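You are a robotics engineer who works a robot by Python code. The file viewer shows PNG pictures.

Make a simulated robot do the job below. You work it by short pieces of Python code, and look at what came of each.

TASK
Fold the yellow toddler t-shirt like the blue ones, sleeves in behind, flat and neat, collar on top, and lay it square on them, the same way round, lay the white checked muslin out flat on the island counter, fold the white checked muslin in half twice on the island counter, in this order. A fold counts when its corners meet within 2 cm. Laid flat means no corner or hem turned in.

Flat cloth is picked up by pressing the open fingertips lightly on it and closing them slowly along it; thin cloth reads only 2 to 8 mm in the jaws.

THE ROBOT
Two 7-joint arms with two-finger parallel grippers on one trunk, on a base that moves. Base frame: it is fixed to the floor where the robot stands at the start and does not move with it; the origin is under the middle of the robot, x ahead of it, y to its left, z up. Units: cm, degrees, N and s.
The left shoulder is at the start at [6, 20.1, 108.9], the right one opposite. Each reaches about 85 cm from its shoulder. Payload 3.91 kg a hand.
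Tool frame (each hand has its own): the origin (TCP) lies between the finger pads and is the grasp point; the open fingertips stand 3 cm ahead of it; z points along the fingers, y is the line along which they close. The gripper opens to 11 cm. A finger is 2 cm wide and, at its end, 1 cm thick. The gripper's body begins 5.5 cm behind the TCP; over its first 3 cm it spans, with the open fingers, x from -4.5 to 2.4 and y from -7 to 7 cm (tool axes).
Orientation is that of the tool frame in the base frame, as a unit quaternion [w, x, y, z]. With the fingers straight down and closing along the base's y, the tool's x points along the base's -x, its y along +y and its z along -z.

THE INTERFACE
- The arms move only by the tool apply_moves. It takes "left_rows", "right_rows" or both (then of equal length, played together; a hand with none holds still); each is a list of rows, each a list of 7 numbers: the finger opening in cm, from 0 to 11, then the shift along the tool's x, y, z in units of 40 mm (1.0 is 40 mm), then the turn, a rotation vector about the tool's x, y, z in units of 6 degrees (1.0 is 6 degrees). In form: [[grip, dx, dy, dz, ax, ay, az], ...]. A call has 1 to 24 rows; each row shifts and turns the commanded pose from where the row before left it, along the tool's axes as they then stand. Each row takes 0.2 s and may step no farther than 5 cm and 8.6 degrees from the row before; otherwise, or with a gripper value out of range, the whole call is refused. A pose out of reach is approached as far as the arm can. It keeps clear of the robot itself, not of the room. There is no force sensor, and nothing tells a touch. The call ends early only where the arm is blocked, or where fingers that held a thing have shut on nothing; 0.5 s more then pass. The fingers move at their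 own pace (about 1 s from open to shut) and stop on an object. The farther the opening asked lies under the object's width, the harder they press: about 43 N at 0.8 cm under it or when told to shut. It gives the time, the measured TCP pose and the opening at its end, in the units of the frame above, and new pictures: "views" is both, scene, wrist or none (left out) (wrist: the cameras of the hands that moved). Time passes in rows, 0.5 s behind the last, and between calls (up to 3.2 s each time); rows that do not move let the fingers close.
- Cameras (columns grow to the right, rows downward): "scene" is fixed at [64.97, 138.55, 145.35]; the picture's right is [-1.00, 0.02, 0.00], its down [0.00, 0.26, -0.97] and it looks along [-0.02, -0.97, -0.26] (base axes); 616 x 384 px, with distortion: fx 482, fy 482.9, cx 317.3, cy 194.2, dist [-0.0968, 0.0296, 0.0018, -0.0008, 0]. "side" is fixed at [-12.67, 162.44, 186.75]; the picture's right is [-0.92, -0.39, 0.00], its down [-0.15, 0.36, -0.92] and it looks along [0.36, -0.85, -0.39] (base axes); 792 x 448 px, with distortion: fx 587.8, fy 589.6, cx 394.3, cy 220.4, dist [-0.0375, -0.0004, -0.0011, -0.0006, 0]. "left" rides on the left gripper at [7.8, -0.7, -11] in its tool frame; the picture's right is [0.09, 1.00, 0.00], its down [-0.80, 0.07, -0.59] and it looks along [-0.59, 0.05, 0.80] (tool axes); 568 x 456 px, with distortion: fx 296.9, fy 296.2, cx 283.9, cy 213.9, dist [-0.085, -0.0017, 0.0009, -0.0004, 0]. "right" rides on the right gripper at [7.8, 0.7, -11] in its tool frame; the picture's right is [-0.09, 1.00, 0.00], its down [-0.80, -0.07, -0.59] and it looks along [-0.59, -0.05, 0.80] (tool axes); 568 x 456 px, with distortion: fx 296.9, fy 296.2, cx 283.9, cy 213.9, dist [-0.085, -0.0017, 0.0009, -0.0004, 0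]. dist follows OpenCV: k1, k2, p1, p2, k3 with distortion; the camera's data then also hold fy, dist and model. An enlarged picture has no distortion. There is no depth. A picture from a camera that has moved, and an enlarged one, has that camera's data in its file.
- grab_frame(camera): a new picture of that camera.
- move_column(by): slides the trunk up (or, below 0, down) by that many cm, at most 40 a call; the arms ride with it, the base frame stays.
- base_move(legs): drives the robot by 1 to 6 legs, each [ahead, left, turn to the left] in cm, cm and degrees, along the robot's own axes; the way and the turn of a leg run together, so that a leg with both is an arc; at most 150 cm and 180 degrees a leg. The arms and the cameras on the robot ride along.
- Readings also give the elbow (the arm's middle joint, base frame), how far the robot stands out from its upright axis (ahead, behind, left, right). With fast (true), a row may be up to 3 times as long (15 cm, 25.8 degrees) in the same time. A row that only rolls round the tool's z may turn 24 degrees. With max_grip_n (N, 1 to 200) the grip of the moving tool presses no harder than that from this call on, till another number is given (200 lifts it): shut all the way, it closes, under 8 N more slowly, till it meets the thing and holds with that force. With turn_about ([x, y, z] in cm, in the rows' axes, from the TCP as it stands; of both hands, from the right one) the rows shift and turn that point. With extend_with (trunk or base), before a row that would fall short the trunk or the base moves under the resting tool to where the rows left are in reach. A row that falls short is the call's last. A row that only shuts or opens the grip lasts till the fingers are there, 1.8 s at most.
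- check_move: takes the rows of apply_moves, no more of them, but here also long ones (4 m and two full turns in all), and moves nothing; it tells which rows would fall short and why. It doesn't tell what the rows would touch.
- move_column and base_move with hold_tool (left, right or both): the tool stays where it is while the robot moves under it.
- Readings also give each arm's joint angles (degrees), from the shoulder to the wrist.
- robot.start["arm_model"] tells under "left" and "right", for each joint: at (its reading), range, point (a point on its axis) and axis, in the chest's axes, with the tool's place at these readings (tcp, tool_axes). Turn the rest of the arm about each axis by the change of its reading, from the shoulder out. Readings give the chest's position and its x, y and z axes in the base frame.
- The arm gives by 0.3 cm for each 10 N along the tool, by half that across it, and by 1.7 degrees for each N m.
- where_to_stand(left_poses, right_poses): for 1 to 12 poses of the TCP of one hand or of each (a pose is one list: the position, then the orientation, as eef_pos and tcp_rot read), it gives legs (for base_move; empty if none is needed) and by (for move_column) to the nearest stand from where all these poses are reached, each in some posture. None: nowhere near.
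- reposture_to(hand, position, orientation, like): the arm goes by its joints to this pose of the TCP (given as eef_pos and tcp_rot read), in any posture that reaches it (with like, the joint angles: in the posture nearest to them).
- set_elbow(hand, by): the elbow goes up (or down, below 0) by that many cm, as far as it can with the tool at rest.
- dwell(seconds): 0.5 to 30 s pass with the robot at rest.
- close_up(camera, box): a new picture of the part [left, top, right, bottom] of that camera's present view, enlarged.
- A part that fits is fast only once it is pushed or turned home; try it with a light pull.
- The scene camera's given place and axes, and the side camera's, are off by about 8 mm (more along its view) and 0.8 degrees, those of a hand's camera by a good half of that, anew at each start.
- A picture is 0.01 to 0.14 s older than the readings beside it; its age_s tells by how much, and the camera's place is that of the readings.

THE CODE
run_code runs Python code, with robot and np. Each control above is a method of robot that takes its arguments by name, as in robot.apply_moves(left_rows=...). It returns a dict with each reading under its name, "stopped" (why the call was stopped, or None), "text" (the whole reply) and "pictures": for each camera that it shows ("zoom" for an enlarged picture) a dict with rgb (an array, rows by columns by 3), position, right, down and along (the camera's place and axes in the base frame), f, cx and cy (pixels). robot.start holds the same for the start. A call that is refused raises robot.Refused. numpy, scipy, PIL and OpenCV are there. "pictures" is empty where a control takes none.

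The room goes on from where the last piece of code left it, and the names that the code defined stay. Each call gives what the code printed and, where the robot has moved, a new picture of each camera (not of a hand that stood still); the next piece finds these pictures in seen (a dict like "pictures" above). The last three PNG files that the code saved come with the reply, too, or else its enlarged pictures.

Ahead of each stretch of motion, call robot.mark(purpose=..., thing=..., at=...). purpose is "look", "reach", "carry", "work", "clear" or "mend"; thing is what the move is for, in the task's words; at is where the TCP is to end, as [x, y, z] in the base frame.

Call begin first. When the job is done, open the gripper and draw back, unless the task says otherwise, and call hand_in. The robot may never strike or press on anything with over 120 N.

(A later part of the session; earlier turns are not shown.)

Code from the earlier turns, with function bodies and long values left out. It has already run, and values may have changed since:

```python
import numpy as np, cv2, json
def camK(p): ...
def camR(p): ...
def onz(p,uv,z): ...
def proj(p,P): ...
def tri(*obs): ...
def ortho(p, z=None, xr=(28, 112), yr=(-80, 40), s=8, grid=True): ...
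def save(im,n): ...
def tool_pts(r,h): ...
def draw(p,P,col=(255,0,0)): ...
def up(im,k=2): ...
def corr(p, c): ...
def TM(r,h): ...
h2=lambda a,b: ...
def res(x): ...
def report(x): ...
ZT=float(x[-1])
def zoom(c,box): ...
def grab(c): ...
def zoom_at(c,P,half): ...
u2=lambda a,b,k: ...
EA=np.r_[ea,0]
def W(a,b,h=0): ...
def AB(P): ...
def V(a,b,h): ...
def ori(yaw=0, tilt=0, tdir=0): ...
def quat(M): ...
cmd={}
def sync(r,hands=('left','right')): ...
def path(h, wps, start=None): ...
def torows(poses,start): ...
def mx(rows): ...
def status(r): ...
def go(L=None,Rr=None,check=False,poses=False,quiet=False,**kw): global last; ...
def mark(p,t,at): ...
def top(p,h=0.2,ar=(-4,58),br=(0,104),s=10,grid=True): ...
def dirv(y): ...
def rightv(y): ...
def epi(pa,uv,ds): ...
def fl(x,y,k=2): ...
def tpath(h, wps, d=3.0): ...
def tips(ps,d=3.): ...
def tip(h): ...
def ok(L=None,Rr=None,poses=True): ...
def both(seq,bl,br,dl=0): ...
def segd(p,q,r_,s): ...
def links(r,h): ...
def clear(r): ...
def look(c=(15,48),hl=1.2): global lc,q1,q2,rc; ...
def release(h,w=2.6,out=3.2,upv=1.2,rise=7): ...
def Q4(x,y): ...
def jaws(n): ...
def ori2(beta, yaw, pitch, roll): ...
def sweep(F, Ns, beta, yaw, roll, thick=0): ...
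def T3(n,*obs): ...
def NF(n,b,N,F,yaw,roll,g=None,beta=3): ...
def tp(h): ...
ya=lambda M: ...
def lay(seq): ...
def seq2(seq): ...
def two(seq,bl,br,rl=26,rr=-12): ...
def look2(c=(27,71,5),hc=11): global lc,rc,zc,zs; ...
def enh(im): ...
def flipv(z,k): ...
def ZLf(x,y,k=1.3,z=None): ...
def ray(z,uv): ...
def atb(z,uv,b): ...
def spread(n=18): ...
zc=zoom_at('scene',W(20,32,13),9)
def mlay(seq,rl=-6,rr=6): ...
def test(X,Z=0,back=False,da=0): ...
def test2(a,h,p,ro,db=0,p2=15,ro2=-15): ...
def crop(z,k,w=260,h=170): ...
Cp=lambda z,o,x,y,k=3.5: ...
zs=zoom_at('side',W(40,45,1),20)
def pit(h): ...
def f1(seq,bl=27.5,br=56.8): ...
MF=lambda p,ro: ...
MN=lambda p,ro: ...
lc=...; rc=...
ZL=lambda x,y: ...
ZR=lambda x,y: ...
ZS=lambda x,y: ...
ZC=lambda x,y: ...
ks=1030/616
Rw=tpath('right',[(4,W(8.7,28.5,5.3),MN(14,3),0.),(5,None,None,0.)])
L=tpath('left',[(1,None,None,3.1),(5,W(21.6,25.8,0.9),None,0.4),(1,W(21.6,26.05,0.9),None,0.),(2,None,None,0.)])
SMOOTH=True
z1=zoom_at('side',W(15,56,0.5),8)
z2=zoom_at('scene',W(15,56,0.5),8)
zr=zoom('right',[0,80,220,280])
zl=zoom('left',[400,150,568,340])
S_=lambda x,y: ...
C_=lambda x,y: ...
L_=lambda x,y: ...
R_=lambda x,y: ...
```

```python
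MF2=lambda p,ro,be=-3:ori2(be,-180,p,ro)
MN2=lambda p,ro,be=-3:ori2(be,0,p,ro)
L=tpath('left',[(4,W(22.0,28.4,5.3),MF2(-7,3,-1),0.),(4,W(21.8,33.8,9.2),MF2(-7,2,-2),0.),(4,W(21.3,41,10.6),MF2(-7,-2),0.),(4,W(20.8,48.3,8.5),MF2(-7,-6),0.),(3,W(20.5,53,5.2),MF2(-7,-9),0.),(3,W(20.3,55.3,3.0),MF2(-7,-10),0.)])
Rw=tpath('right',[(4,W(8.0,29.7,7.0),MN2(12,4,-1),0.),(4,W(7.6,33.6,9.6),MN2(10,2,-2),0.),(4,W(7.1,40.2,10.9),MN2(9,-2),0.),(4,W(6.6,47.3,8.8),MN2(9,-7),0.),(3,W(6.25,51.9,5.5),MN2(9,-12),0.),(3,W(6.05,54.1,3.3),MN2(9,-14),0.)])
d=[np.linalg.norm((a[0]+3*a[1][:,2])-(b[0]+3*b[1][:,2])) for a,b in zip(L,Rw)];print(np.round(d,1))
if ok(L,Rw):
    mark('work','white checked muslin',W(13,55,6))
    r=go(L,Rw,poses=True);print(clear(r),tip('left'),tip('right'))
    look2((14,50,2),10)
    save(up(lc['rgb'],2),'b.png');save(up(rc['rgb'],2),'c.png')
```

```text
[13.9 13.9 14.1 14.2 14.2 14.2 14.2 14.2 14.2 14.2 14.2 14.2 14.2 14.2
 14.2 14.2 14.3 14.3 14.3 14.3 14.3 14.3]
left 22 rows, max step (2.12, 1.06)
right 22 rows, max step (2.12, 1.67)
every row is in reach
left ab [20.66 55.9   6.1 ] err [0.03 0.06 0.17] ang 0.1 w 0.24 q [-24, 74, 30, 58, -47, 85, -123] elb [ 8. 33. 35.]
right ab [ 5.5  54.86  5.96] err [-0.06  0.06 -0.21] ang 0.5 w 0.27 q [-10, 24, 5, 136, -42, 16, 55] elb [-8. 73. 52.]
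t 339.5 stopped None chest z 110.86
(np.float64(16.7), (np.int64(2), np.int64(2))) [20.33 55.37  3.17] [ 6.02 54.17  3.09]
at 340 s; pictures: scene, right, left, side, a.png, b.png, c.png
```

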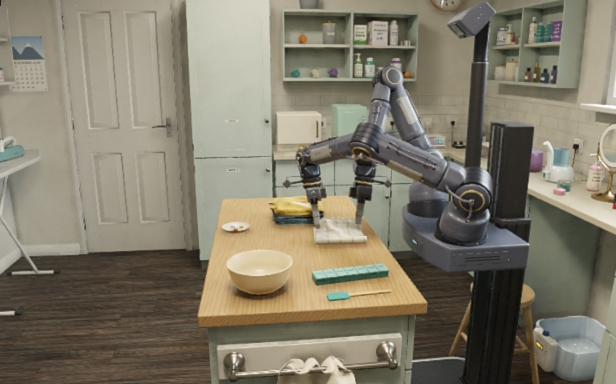

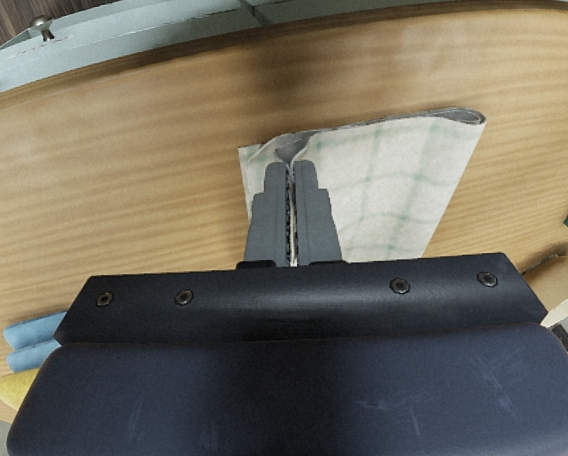

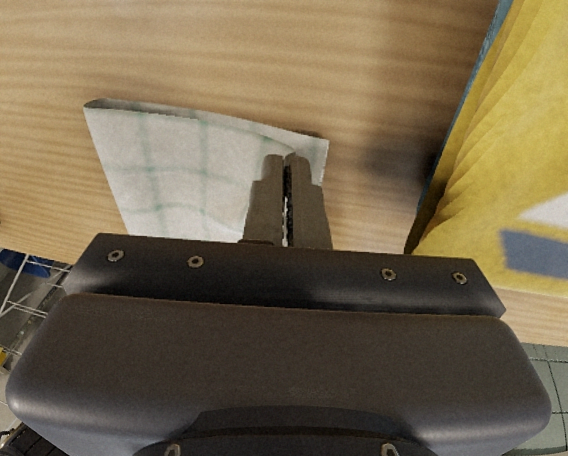

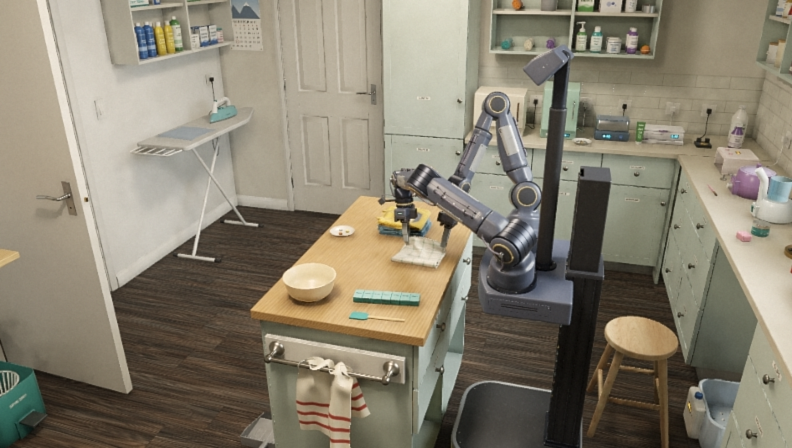

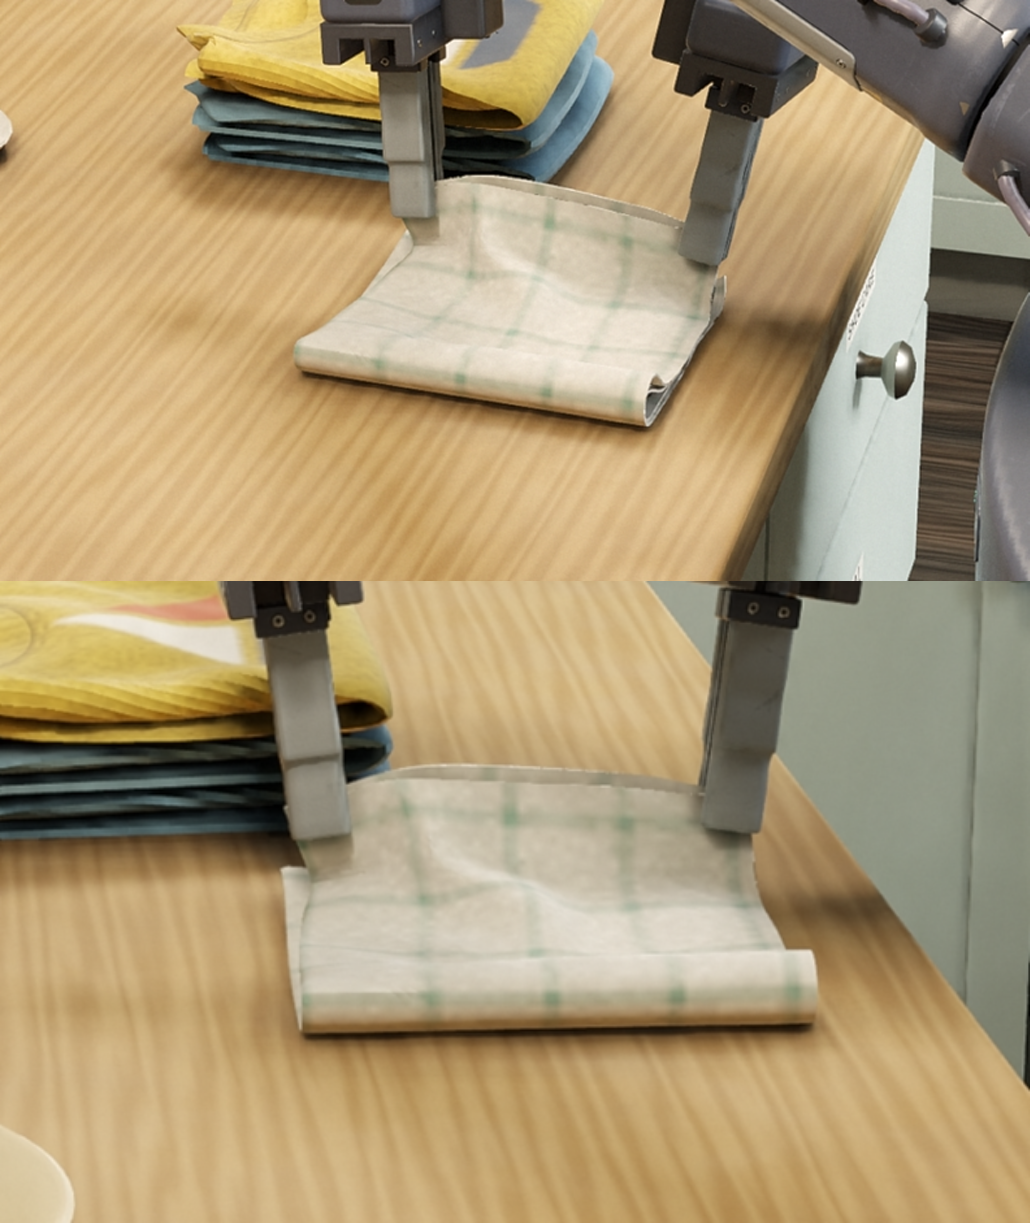

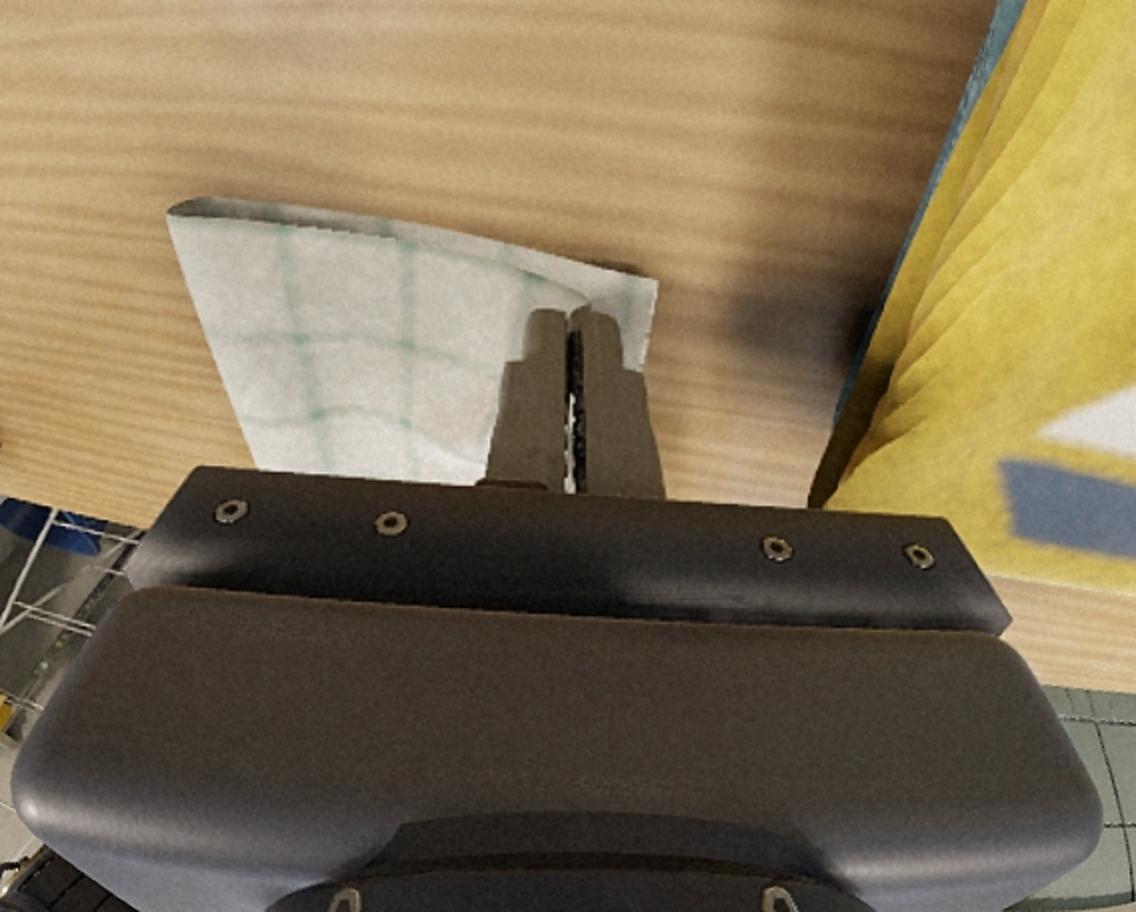

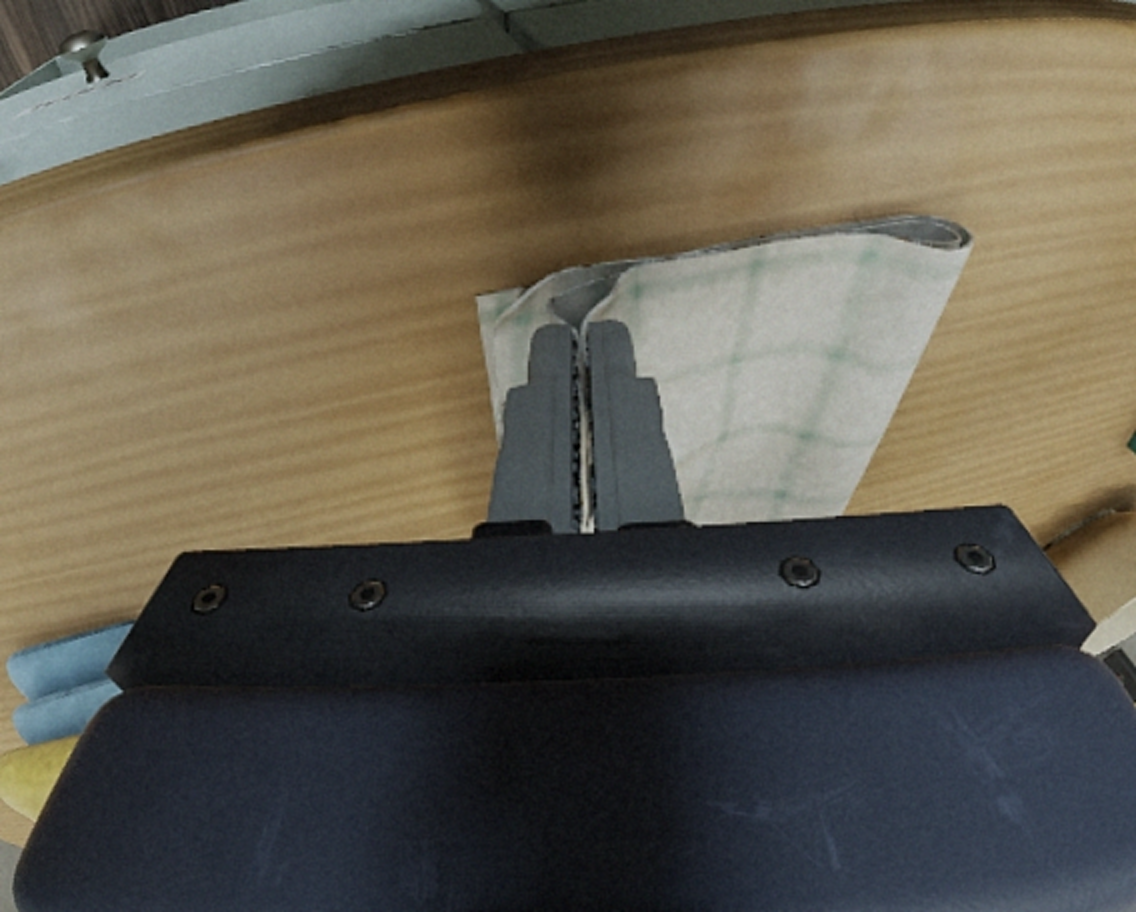

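```python
zl=zoom('left',[170,80,350,220]);zr=zoom('right',[220,95,420,240])
save(up(enh(zl['rgb']),2),'b.png');save(up(enh(zr['rgb']),2),'c.png')
tl=top(lc,0.7,(10,26),(38,62),40);tr=top(rc,0.7,(2,18),(38,62),40)
save(np.vstack([enh(tl),enh(tr)]),'a.png')
S_=lambda x,y:(zs,u2(x,y,1.3));C_=lambda x,y:(zc,u2(x,y-582,ks));L_=lambda x,y:(lc,u2(x,y,2));R_=lambda x,y:(rc,u2(x,y,2))
T3('G',C_(282,867),L_(657,280));print('P',AB(onz(rc,u2(477,296,2),ZT+.2)));T3('Q',S_(724,277),R_(495,325))
```

```text
G [21.38 57.59  1.09] [0.04, 0.04]
P [ 5.35 56.44  0.2 ]
Q [ 5.48 56.15  1.21] [0.21, 0.21]
at 340 s; pictures: b.png, c.png, a.png
```

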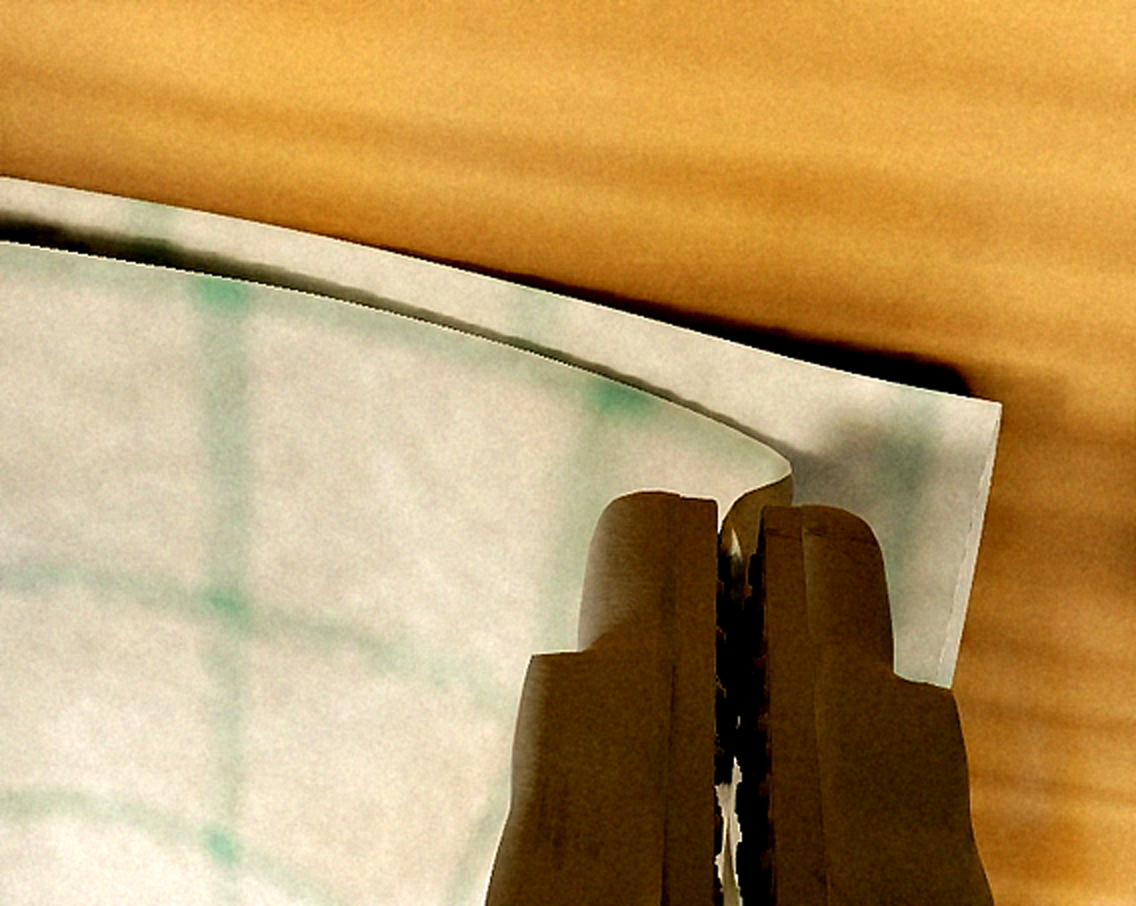

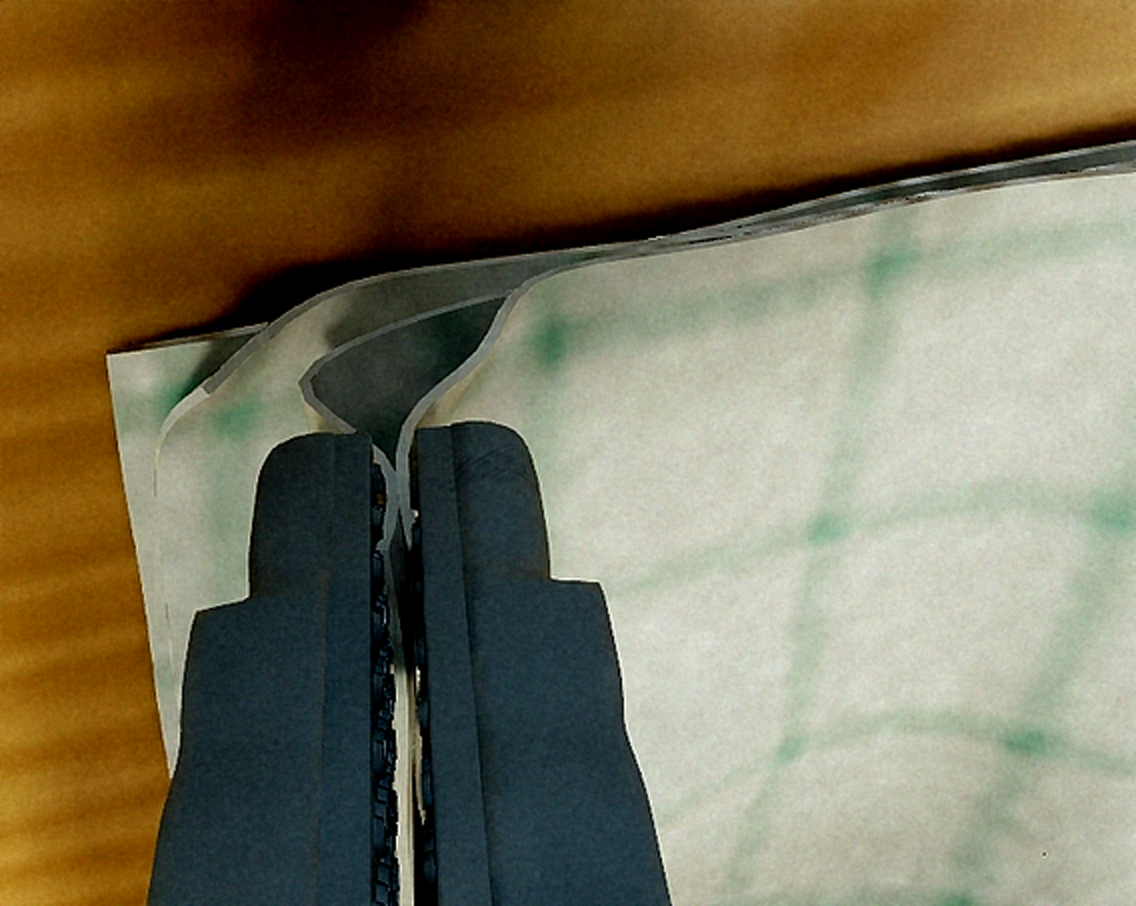

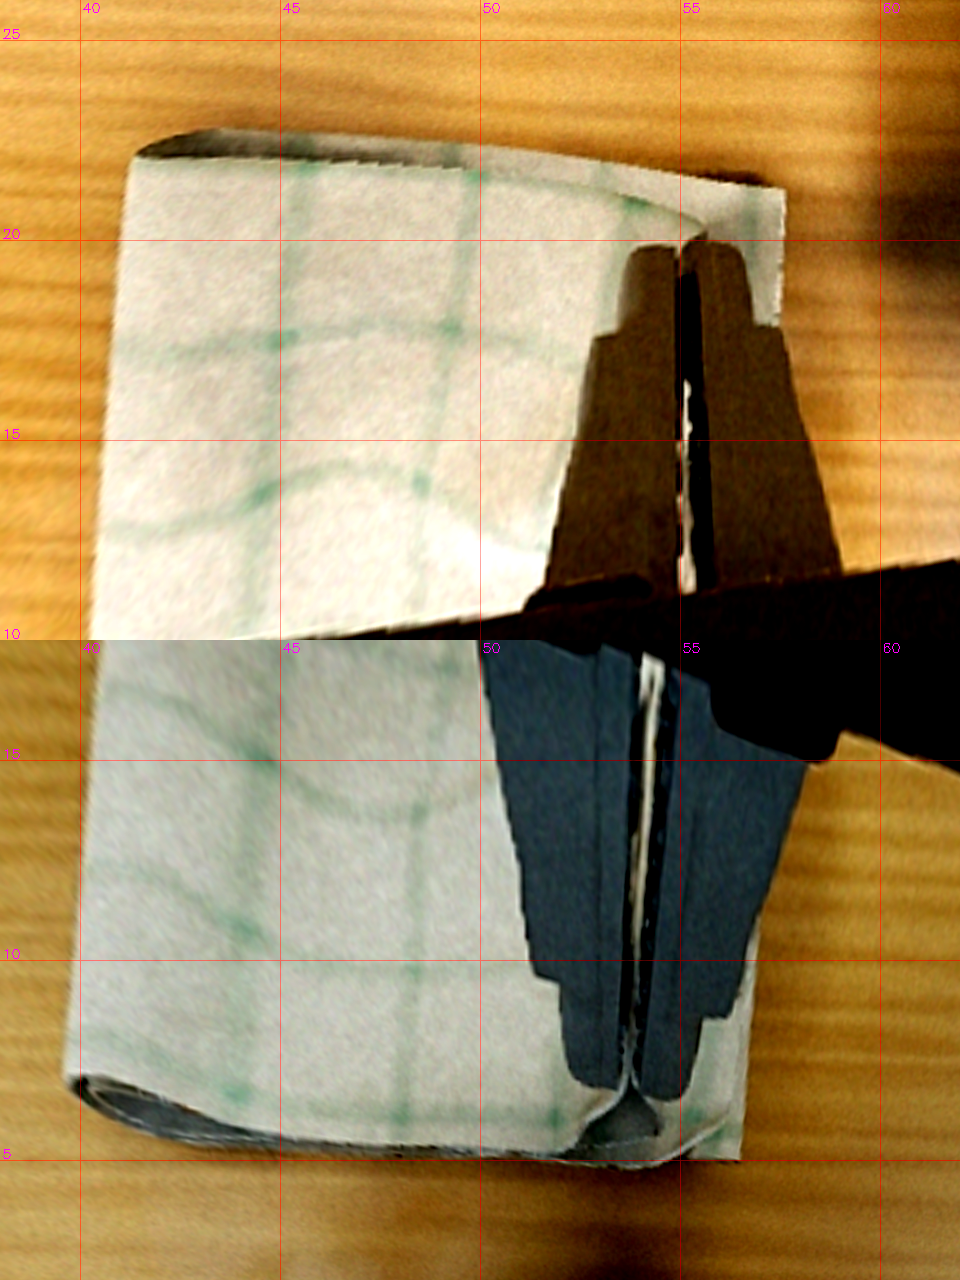

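```python
def ona(p,uv,a):
    o,v=ray(p,uv);t=(a-AB(o)[0])/(v@EA);return AB(o+t*v)
outer=[(660,240),(590,262),(530,285),(503,310),(480,355),(445,390),(415,415),(402,455),(403,500),(411,545)]
inner=[(660,240),(590,262),(512,294),(450,308),(400,325),(330,355),(303,382),(320,408),(355,432),(385,455),(392,490),(384,548)]
for n,c in(('outer',outer),('inner',inner)):
    for a in(5.0,5.3):
        P=np.array([ona(zr,u2(x,y,2),a) for x,y in c]);print(n,a,np.linalg.norm(np.diff(P,axis=0),axis=1).sum().round(2),P[:,1:].round(1).tolist())
z2=zoom_at('side',W(6,48,1),5);a2,o2=crop(z2,3.5,300,230);save(enh(a2),'a.png')
z4=zoom('right',[380,85,500,175]);save(up(enh(z4['rgb']),2),'b.png')
```

```text
outer 5.0 5.69 [[50.8, 1.0], [51.6, 1.1], [52.2, 1.2], [52.6, 1.5], [53.0, 2.2], [53.5, 2.6], [53.9, 2.9], [54.2, 3.4], [54.3, 4.0], [54.4, 4.6]]
outer 5.3 5.88 [[50.6, 0.5], [51.4, 0.6], [52.1, 0.8], [52.5, 1.1], [52.9, 1.8], [53.4, 2.2], [53.8, 2.5], [54.1, 3.0], [54.2, 3.6], [54.3, 4.3]]
inner 5.0 6.94 [[50.8, 1.0], [51.6, 1.1], [52.4, 1.3], [53.1, 1.3], [53.6, 1.4], [54.4, 1.6], [54.7, 2.0], [54.7, 2.4], [54.5, 2.9], [54.3, 3.3], [54.4, 3.8], [54.6, 4.6]]
inner 5.3 7.16 [[50.6, 0.5], [51.4, 0.6], [52.3, 0.8], [53.0, 0.8], [53.5, 0.9], [54.3, 1.2], [54.7, 1.5], [54.6, 2.0], [54.4, 2.5], [54.2, 3.0], [54.3, 3.5], [54.6, 4.2]]
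at 340 s; pictures: a.png, b.png
```

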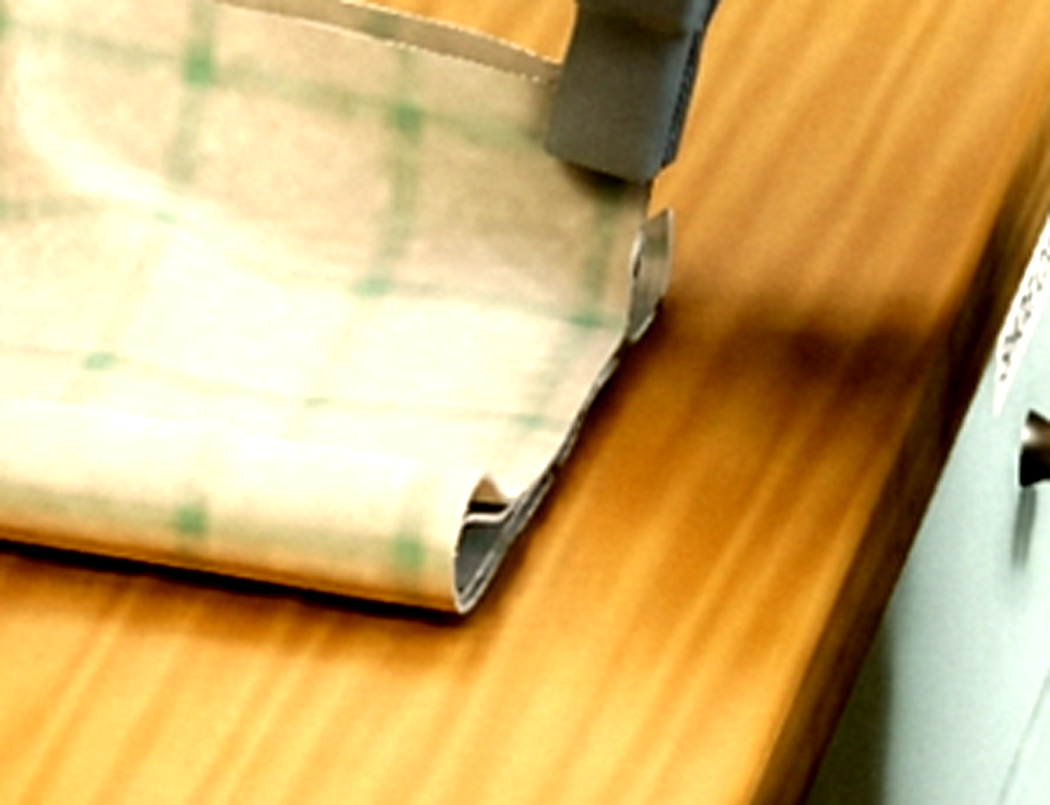

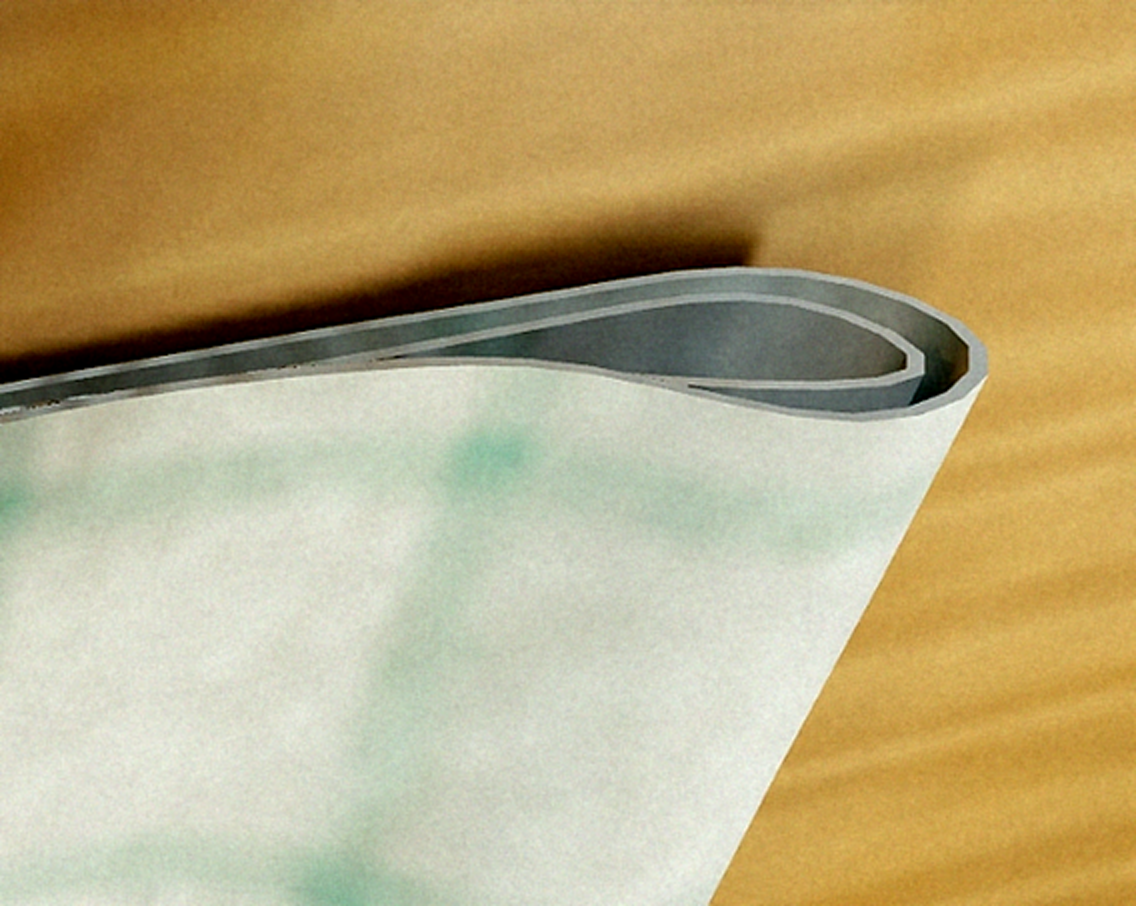

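```python
L=tpath('left',[(2,W(20.35,55.7,2.0),MF2(-6,-9),0.),(2,W(20.4,56.35,0.95),MF2(-4,-7),0.)])
Rw=tpath('right',[(2,W(6.05,54.1,2.3),MN2(8,-14),0.),(2,W(6.0,54.45,1.3),MN2(6,-13),0.)])
def ext(h,ps,wps,sm=False):
    global SMOOTH
    c=cmd[h];cmd[h]=list(ps[-1]);SMOOTH=sm
    try: return ps+tpath(h,wps)
    finally: cmd[h]=c;SMOOTH=True
L=ext('left',L,[(1,None,None,0.7),(3,W(20.35,57.1,1.04),None,2.3),(1,W(20.35,57.4,1.08),None,2.3)])
Rw=ext('right',Rw,[(1,None,None,0.8),(3,W(5.95,55.5,1.55),None,3.2),(1,W(5.92,55.9,1.63),None,3.2)])
if ok(L,Rw):
    mark('work','white checked muslin',W(13,56.5,4.2))
    r=go(L,Rw,poses=True);print(clear(r),tip('left'),tip('right'))
    look2((14,52,2),9)
    zl=zoom('left',[170,80,350,220]);zr=zoom('right',[220,95,420,240])
    save(up(zl['rgb'],2),'b.png');save(up(zr['rgb'],2),'c.png')
```

```text
left 9 rows, max step (0.72, 1.41)
right 9 rows, max step (0.63, 1.12)
every row is in reach
left ab [20.47 57.82  4.2 ] err [-0.07  0.04  0.15] ang 0.2 w 2.31 q [-25, 75, 30, 60, -48, 79, -120] elb [ 8. 34. 35.]
right ab [ 5.56 56.62  4.34] err [-0.02  0.06 -0.2 ] ang 0.1 w 3.23 q [-3, 26, 7, 135, -40, 17, 49] elb [-7. 74. 51.]
t 342.1 stopped None chest z 110.86
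(np.float64(15.9), (np.int64(2), np.int64(2))) [20.28 57.44  1.23] [ 5.9  55.96  1.43]
at 342 s; pictures: scene, right, left, side, a.png, b.png, c.png
```

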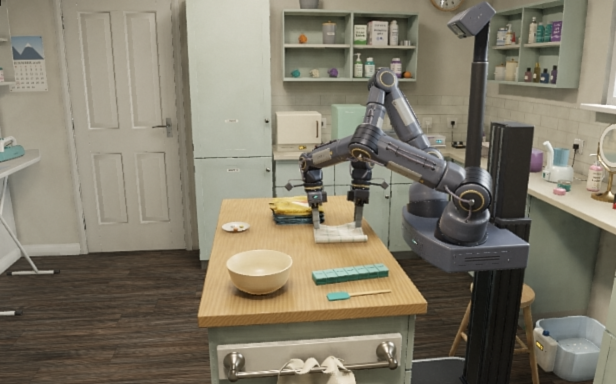

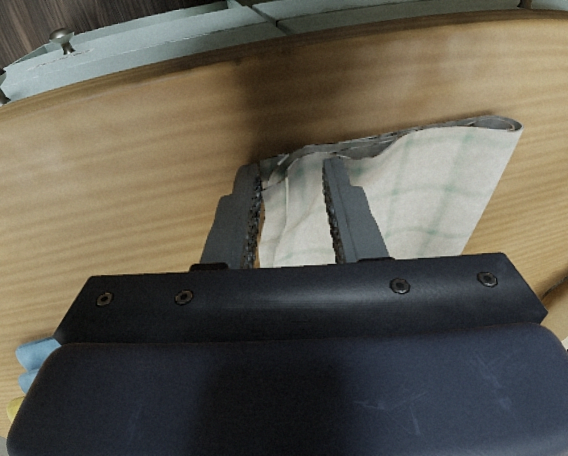

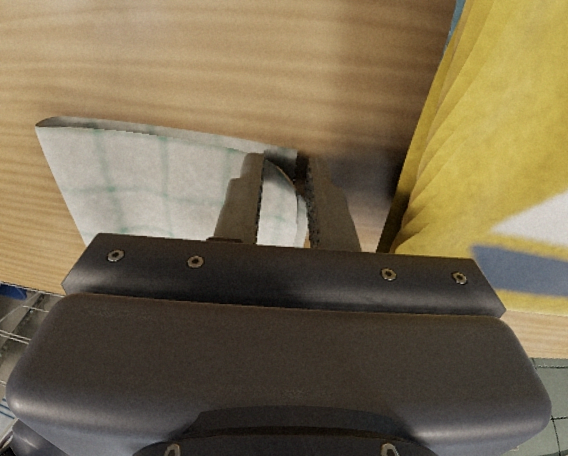

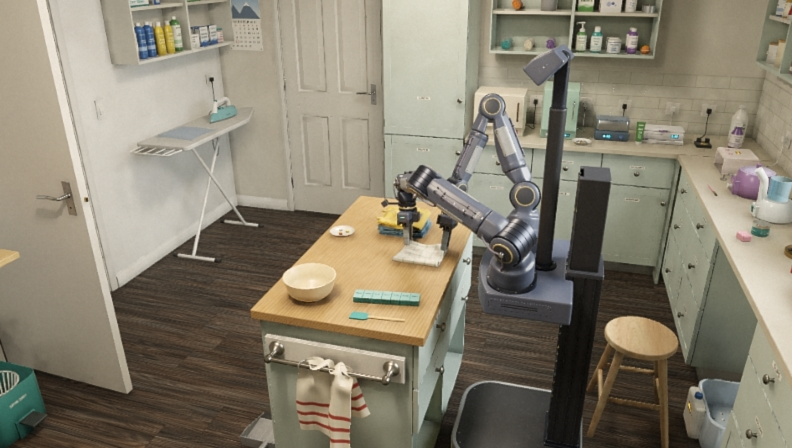

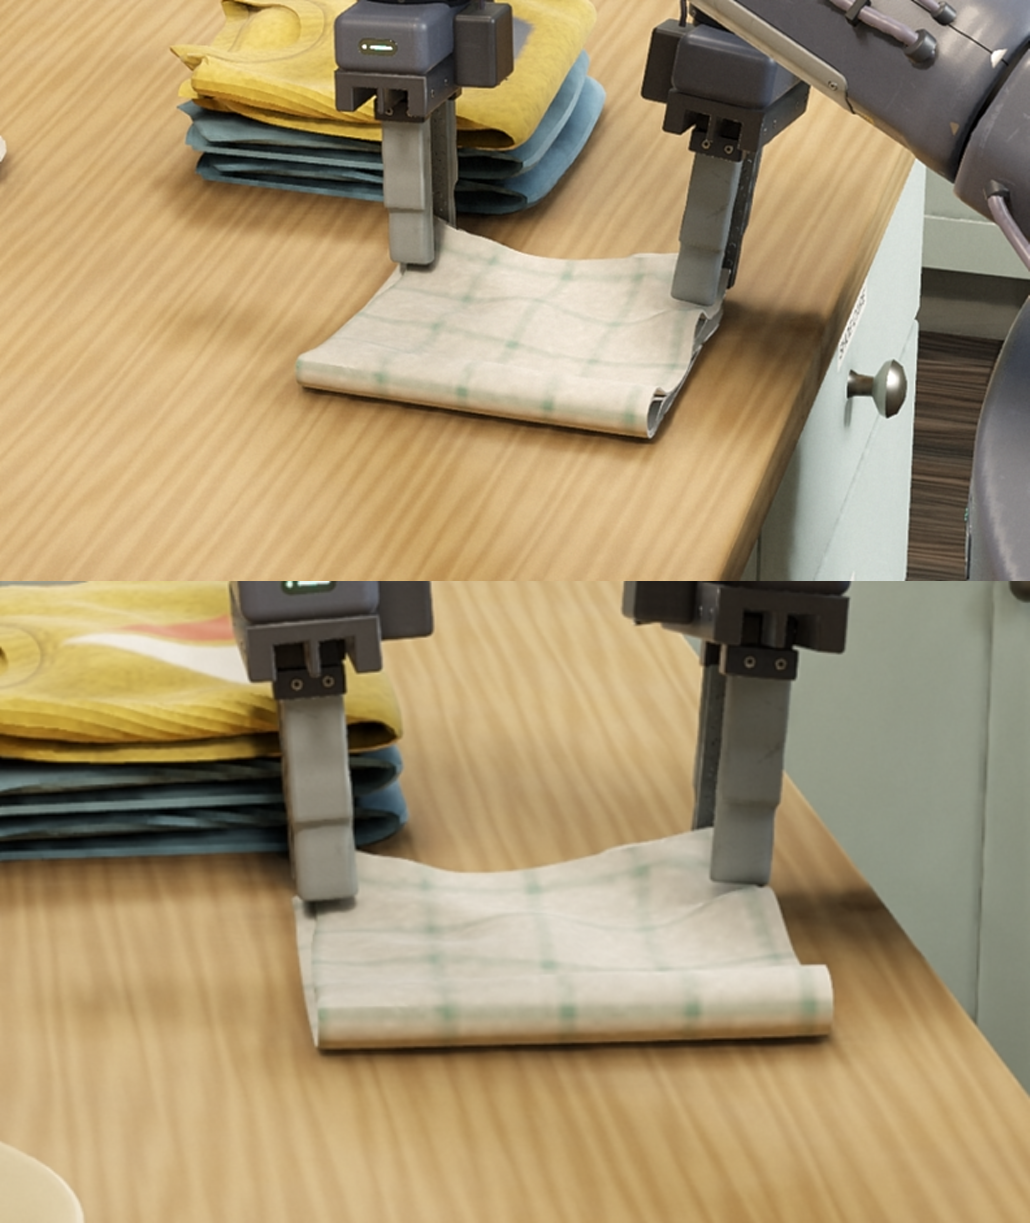

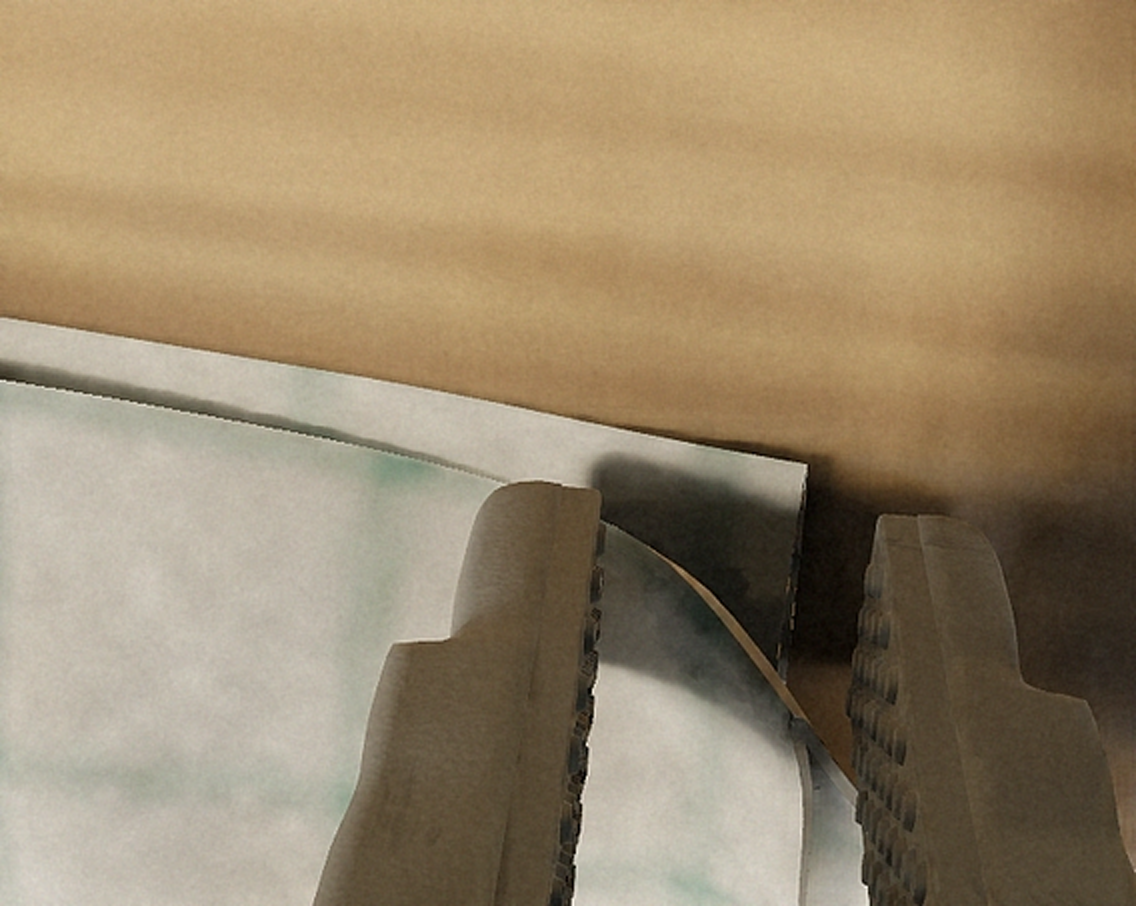

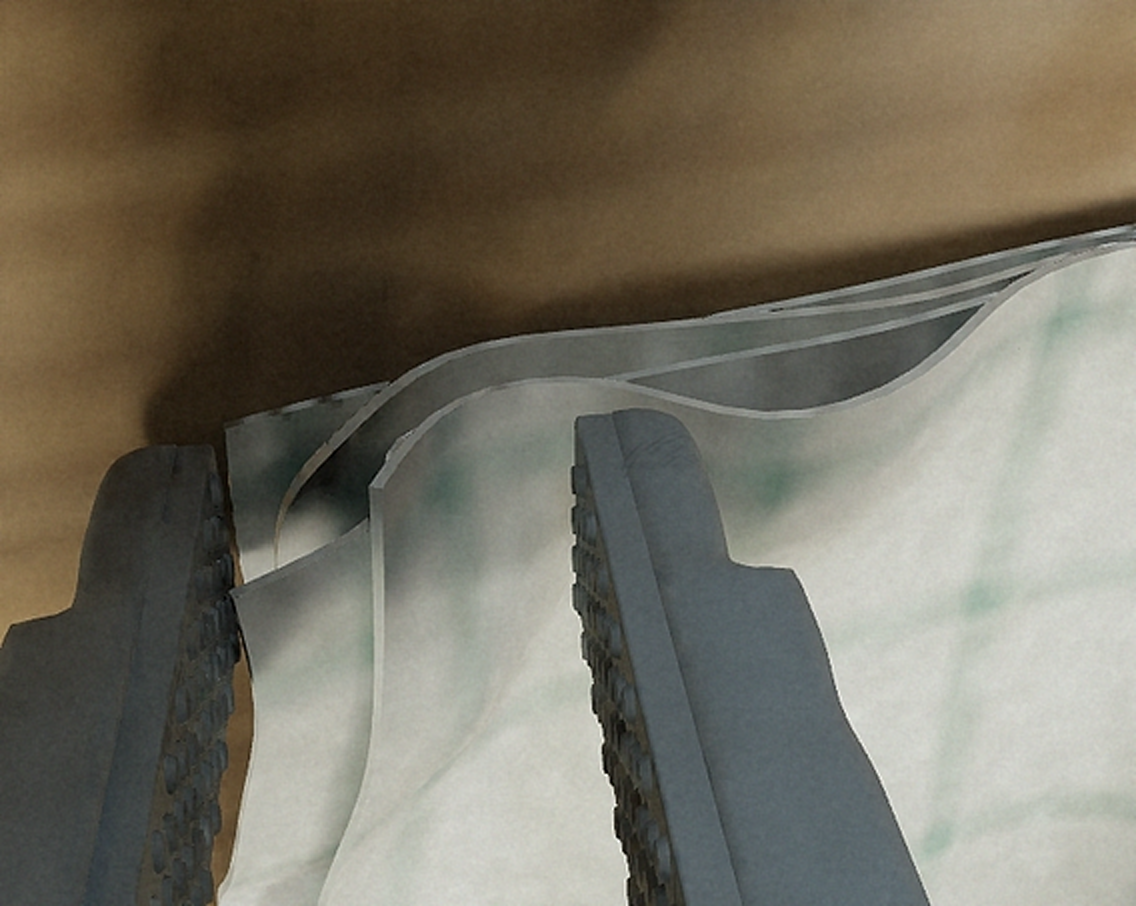

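```python
L=tpath('left',[(1,W(20.35,57.5,1.15),None,2.9),(2,W(20.35,58.0,1.6),MF2(-4,-4),3.3),(4,W(20.6,58.2,5.0),MF2(-4,-2),3.3)])
Rw=tpath('right',[(1,W(5.92,56.05,1.72),None,4.0),(2,W(5.9,56.8,2.3),MN2(6,-11),4.6),(4,W(5.8,57.4,5.5),MN2(7,-7),4.6)])
if ok(L,Rw):
    mark('clear','white checked muslin',W(13,58,8))
    r=go(L,Rw,poses=True);print(clear(r),tip('left'),tip('right'))
    look2((14,52,2),9)
    zl=zoom('left',[170,60,350,200]);zr=zoom('right',[220,70,420,215])
    save(up(zl['rgb'],2),'b.png');save(up(zr['rgb'],2),'c.png')
```

```text
left 7 rows, max step (1.15, 1.5)
right 7 rows, max step (1.09, 1.03)
every row is in reach
left ab [20.77 58.31  8.11] err [-0.04 -0.01  0.12] ang 0.2 w 3.3 q [-23, 71, 33, 61, -46, 79, -122] elb [ 8. 32. 37.]
right ab [ 5.39 57.83  8.25] err [-0.03  0.08 -0.2 ] ang 0.4 w 4.62 q [-7, 18, 8, 134, -38, 29, 49] elb [-11.  74.  53.]
t 344.0 stopped None chest z 110.86
(np.float64(16.5), (np.int64(2), np.int64(2))) [20.57 58.2   5.12] [ 5.79 57.47  5.3 ]
at 344 s; pictures: scene, right, left, side, a.png, b.png, c.png
```

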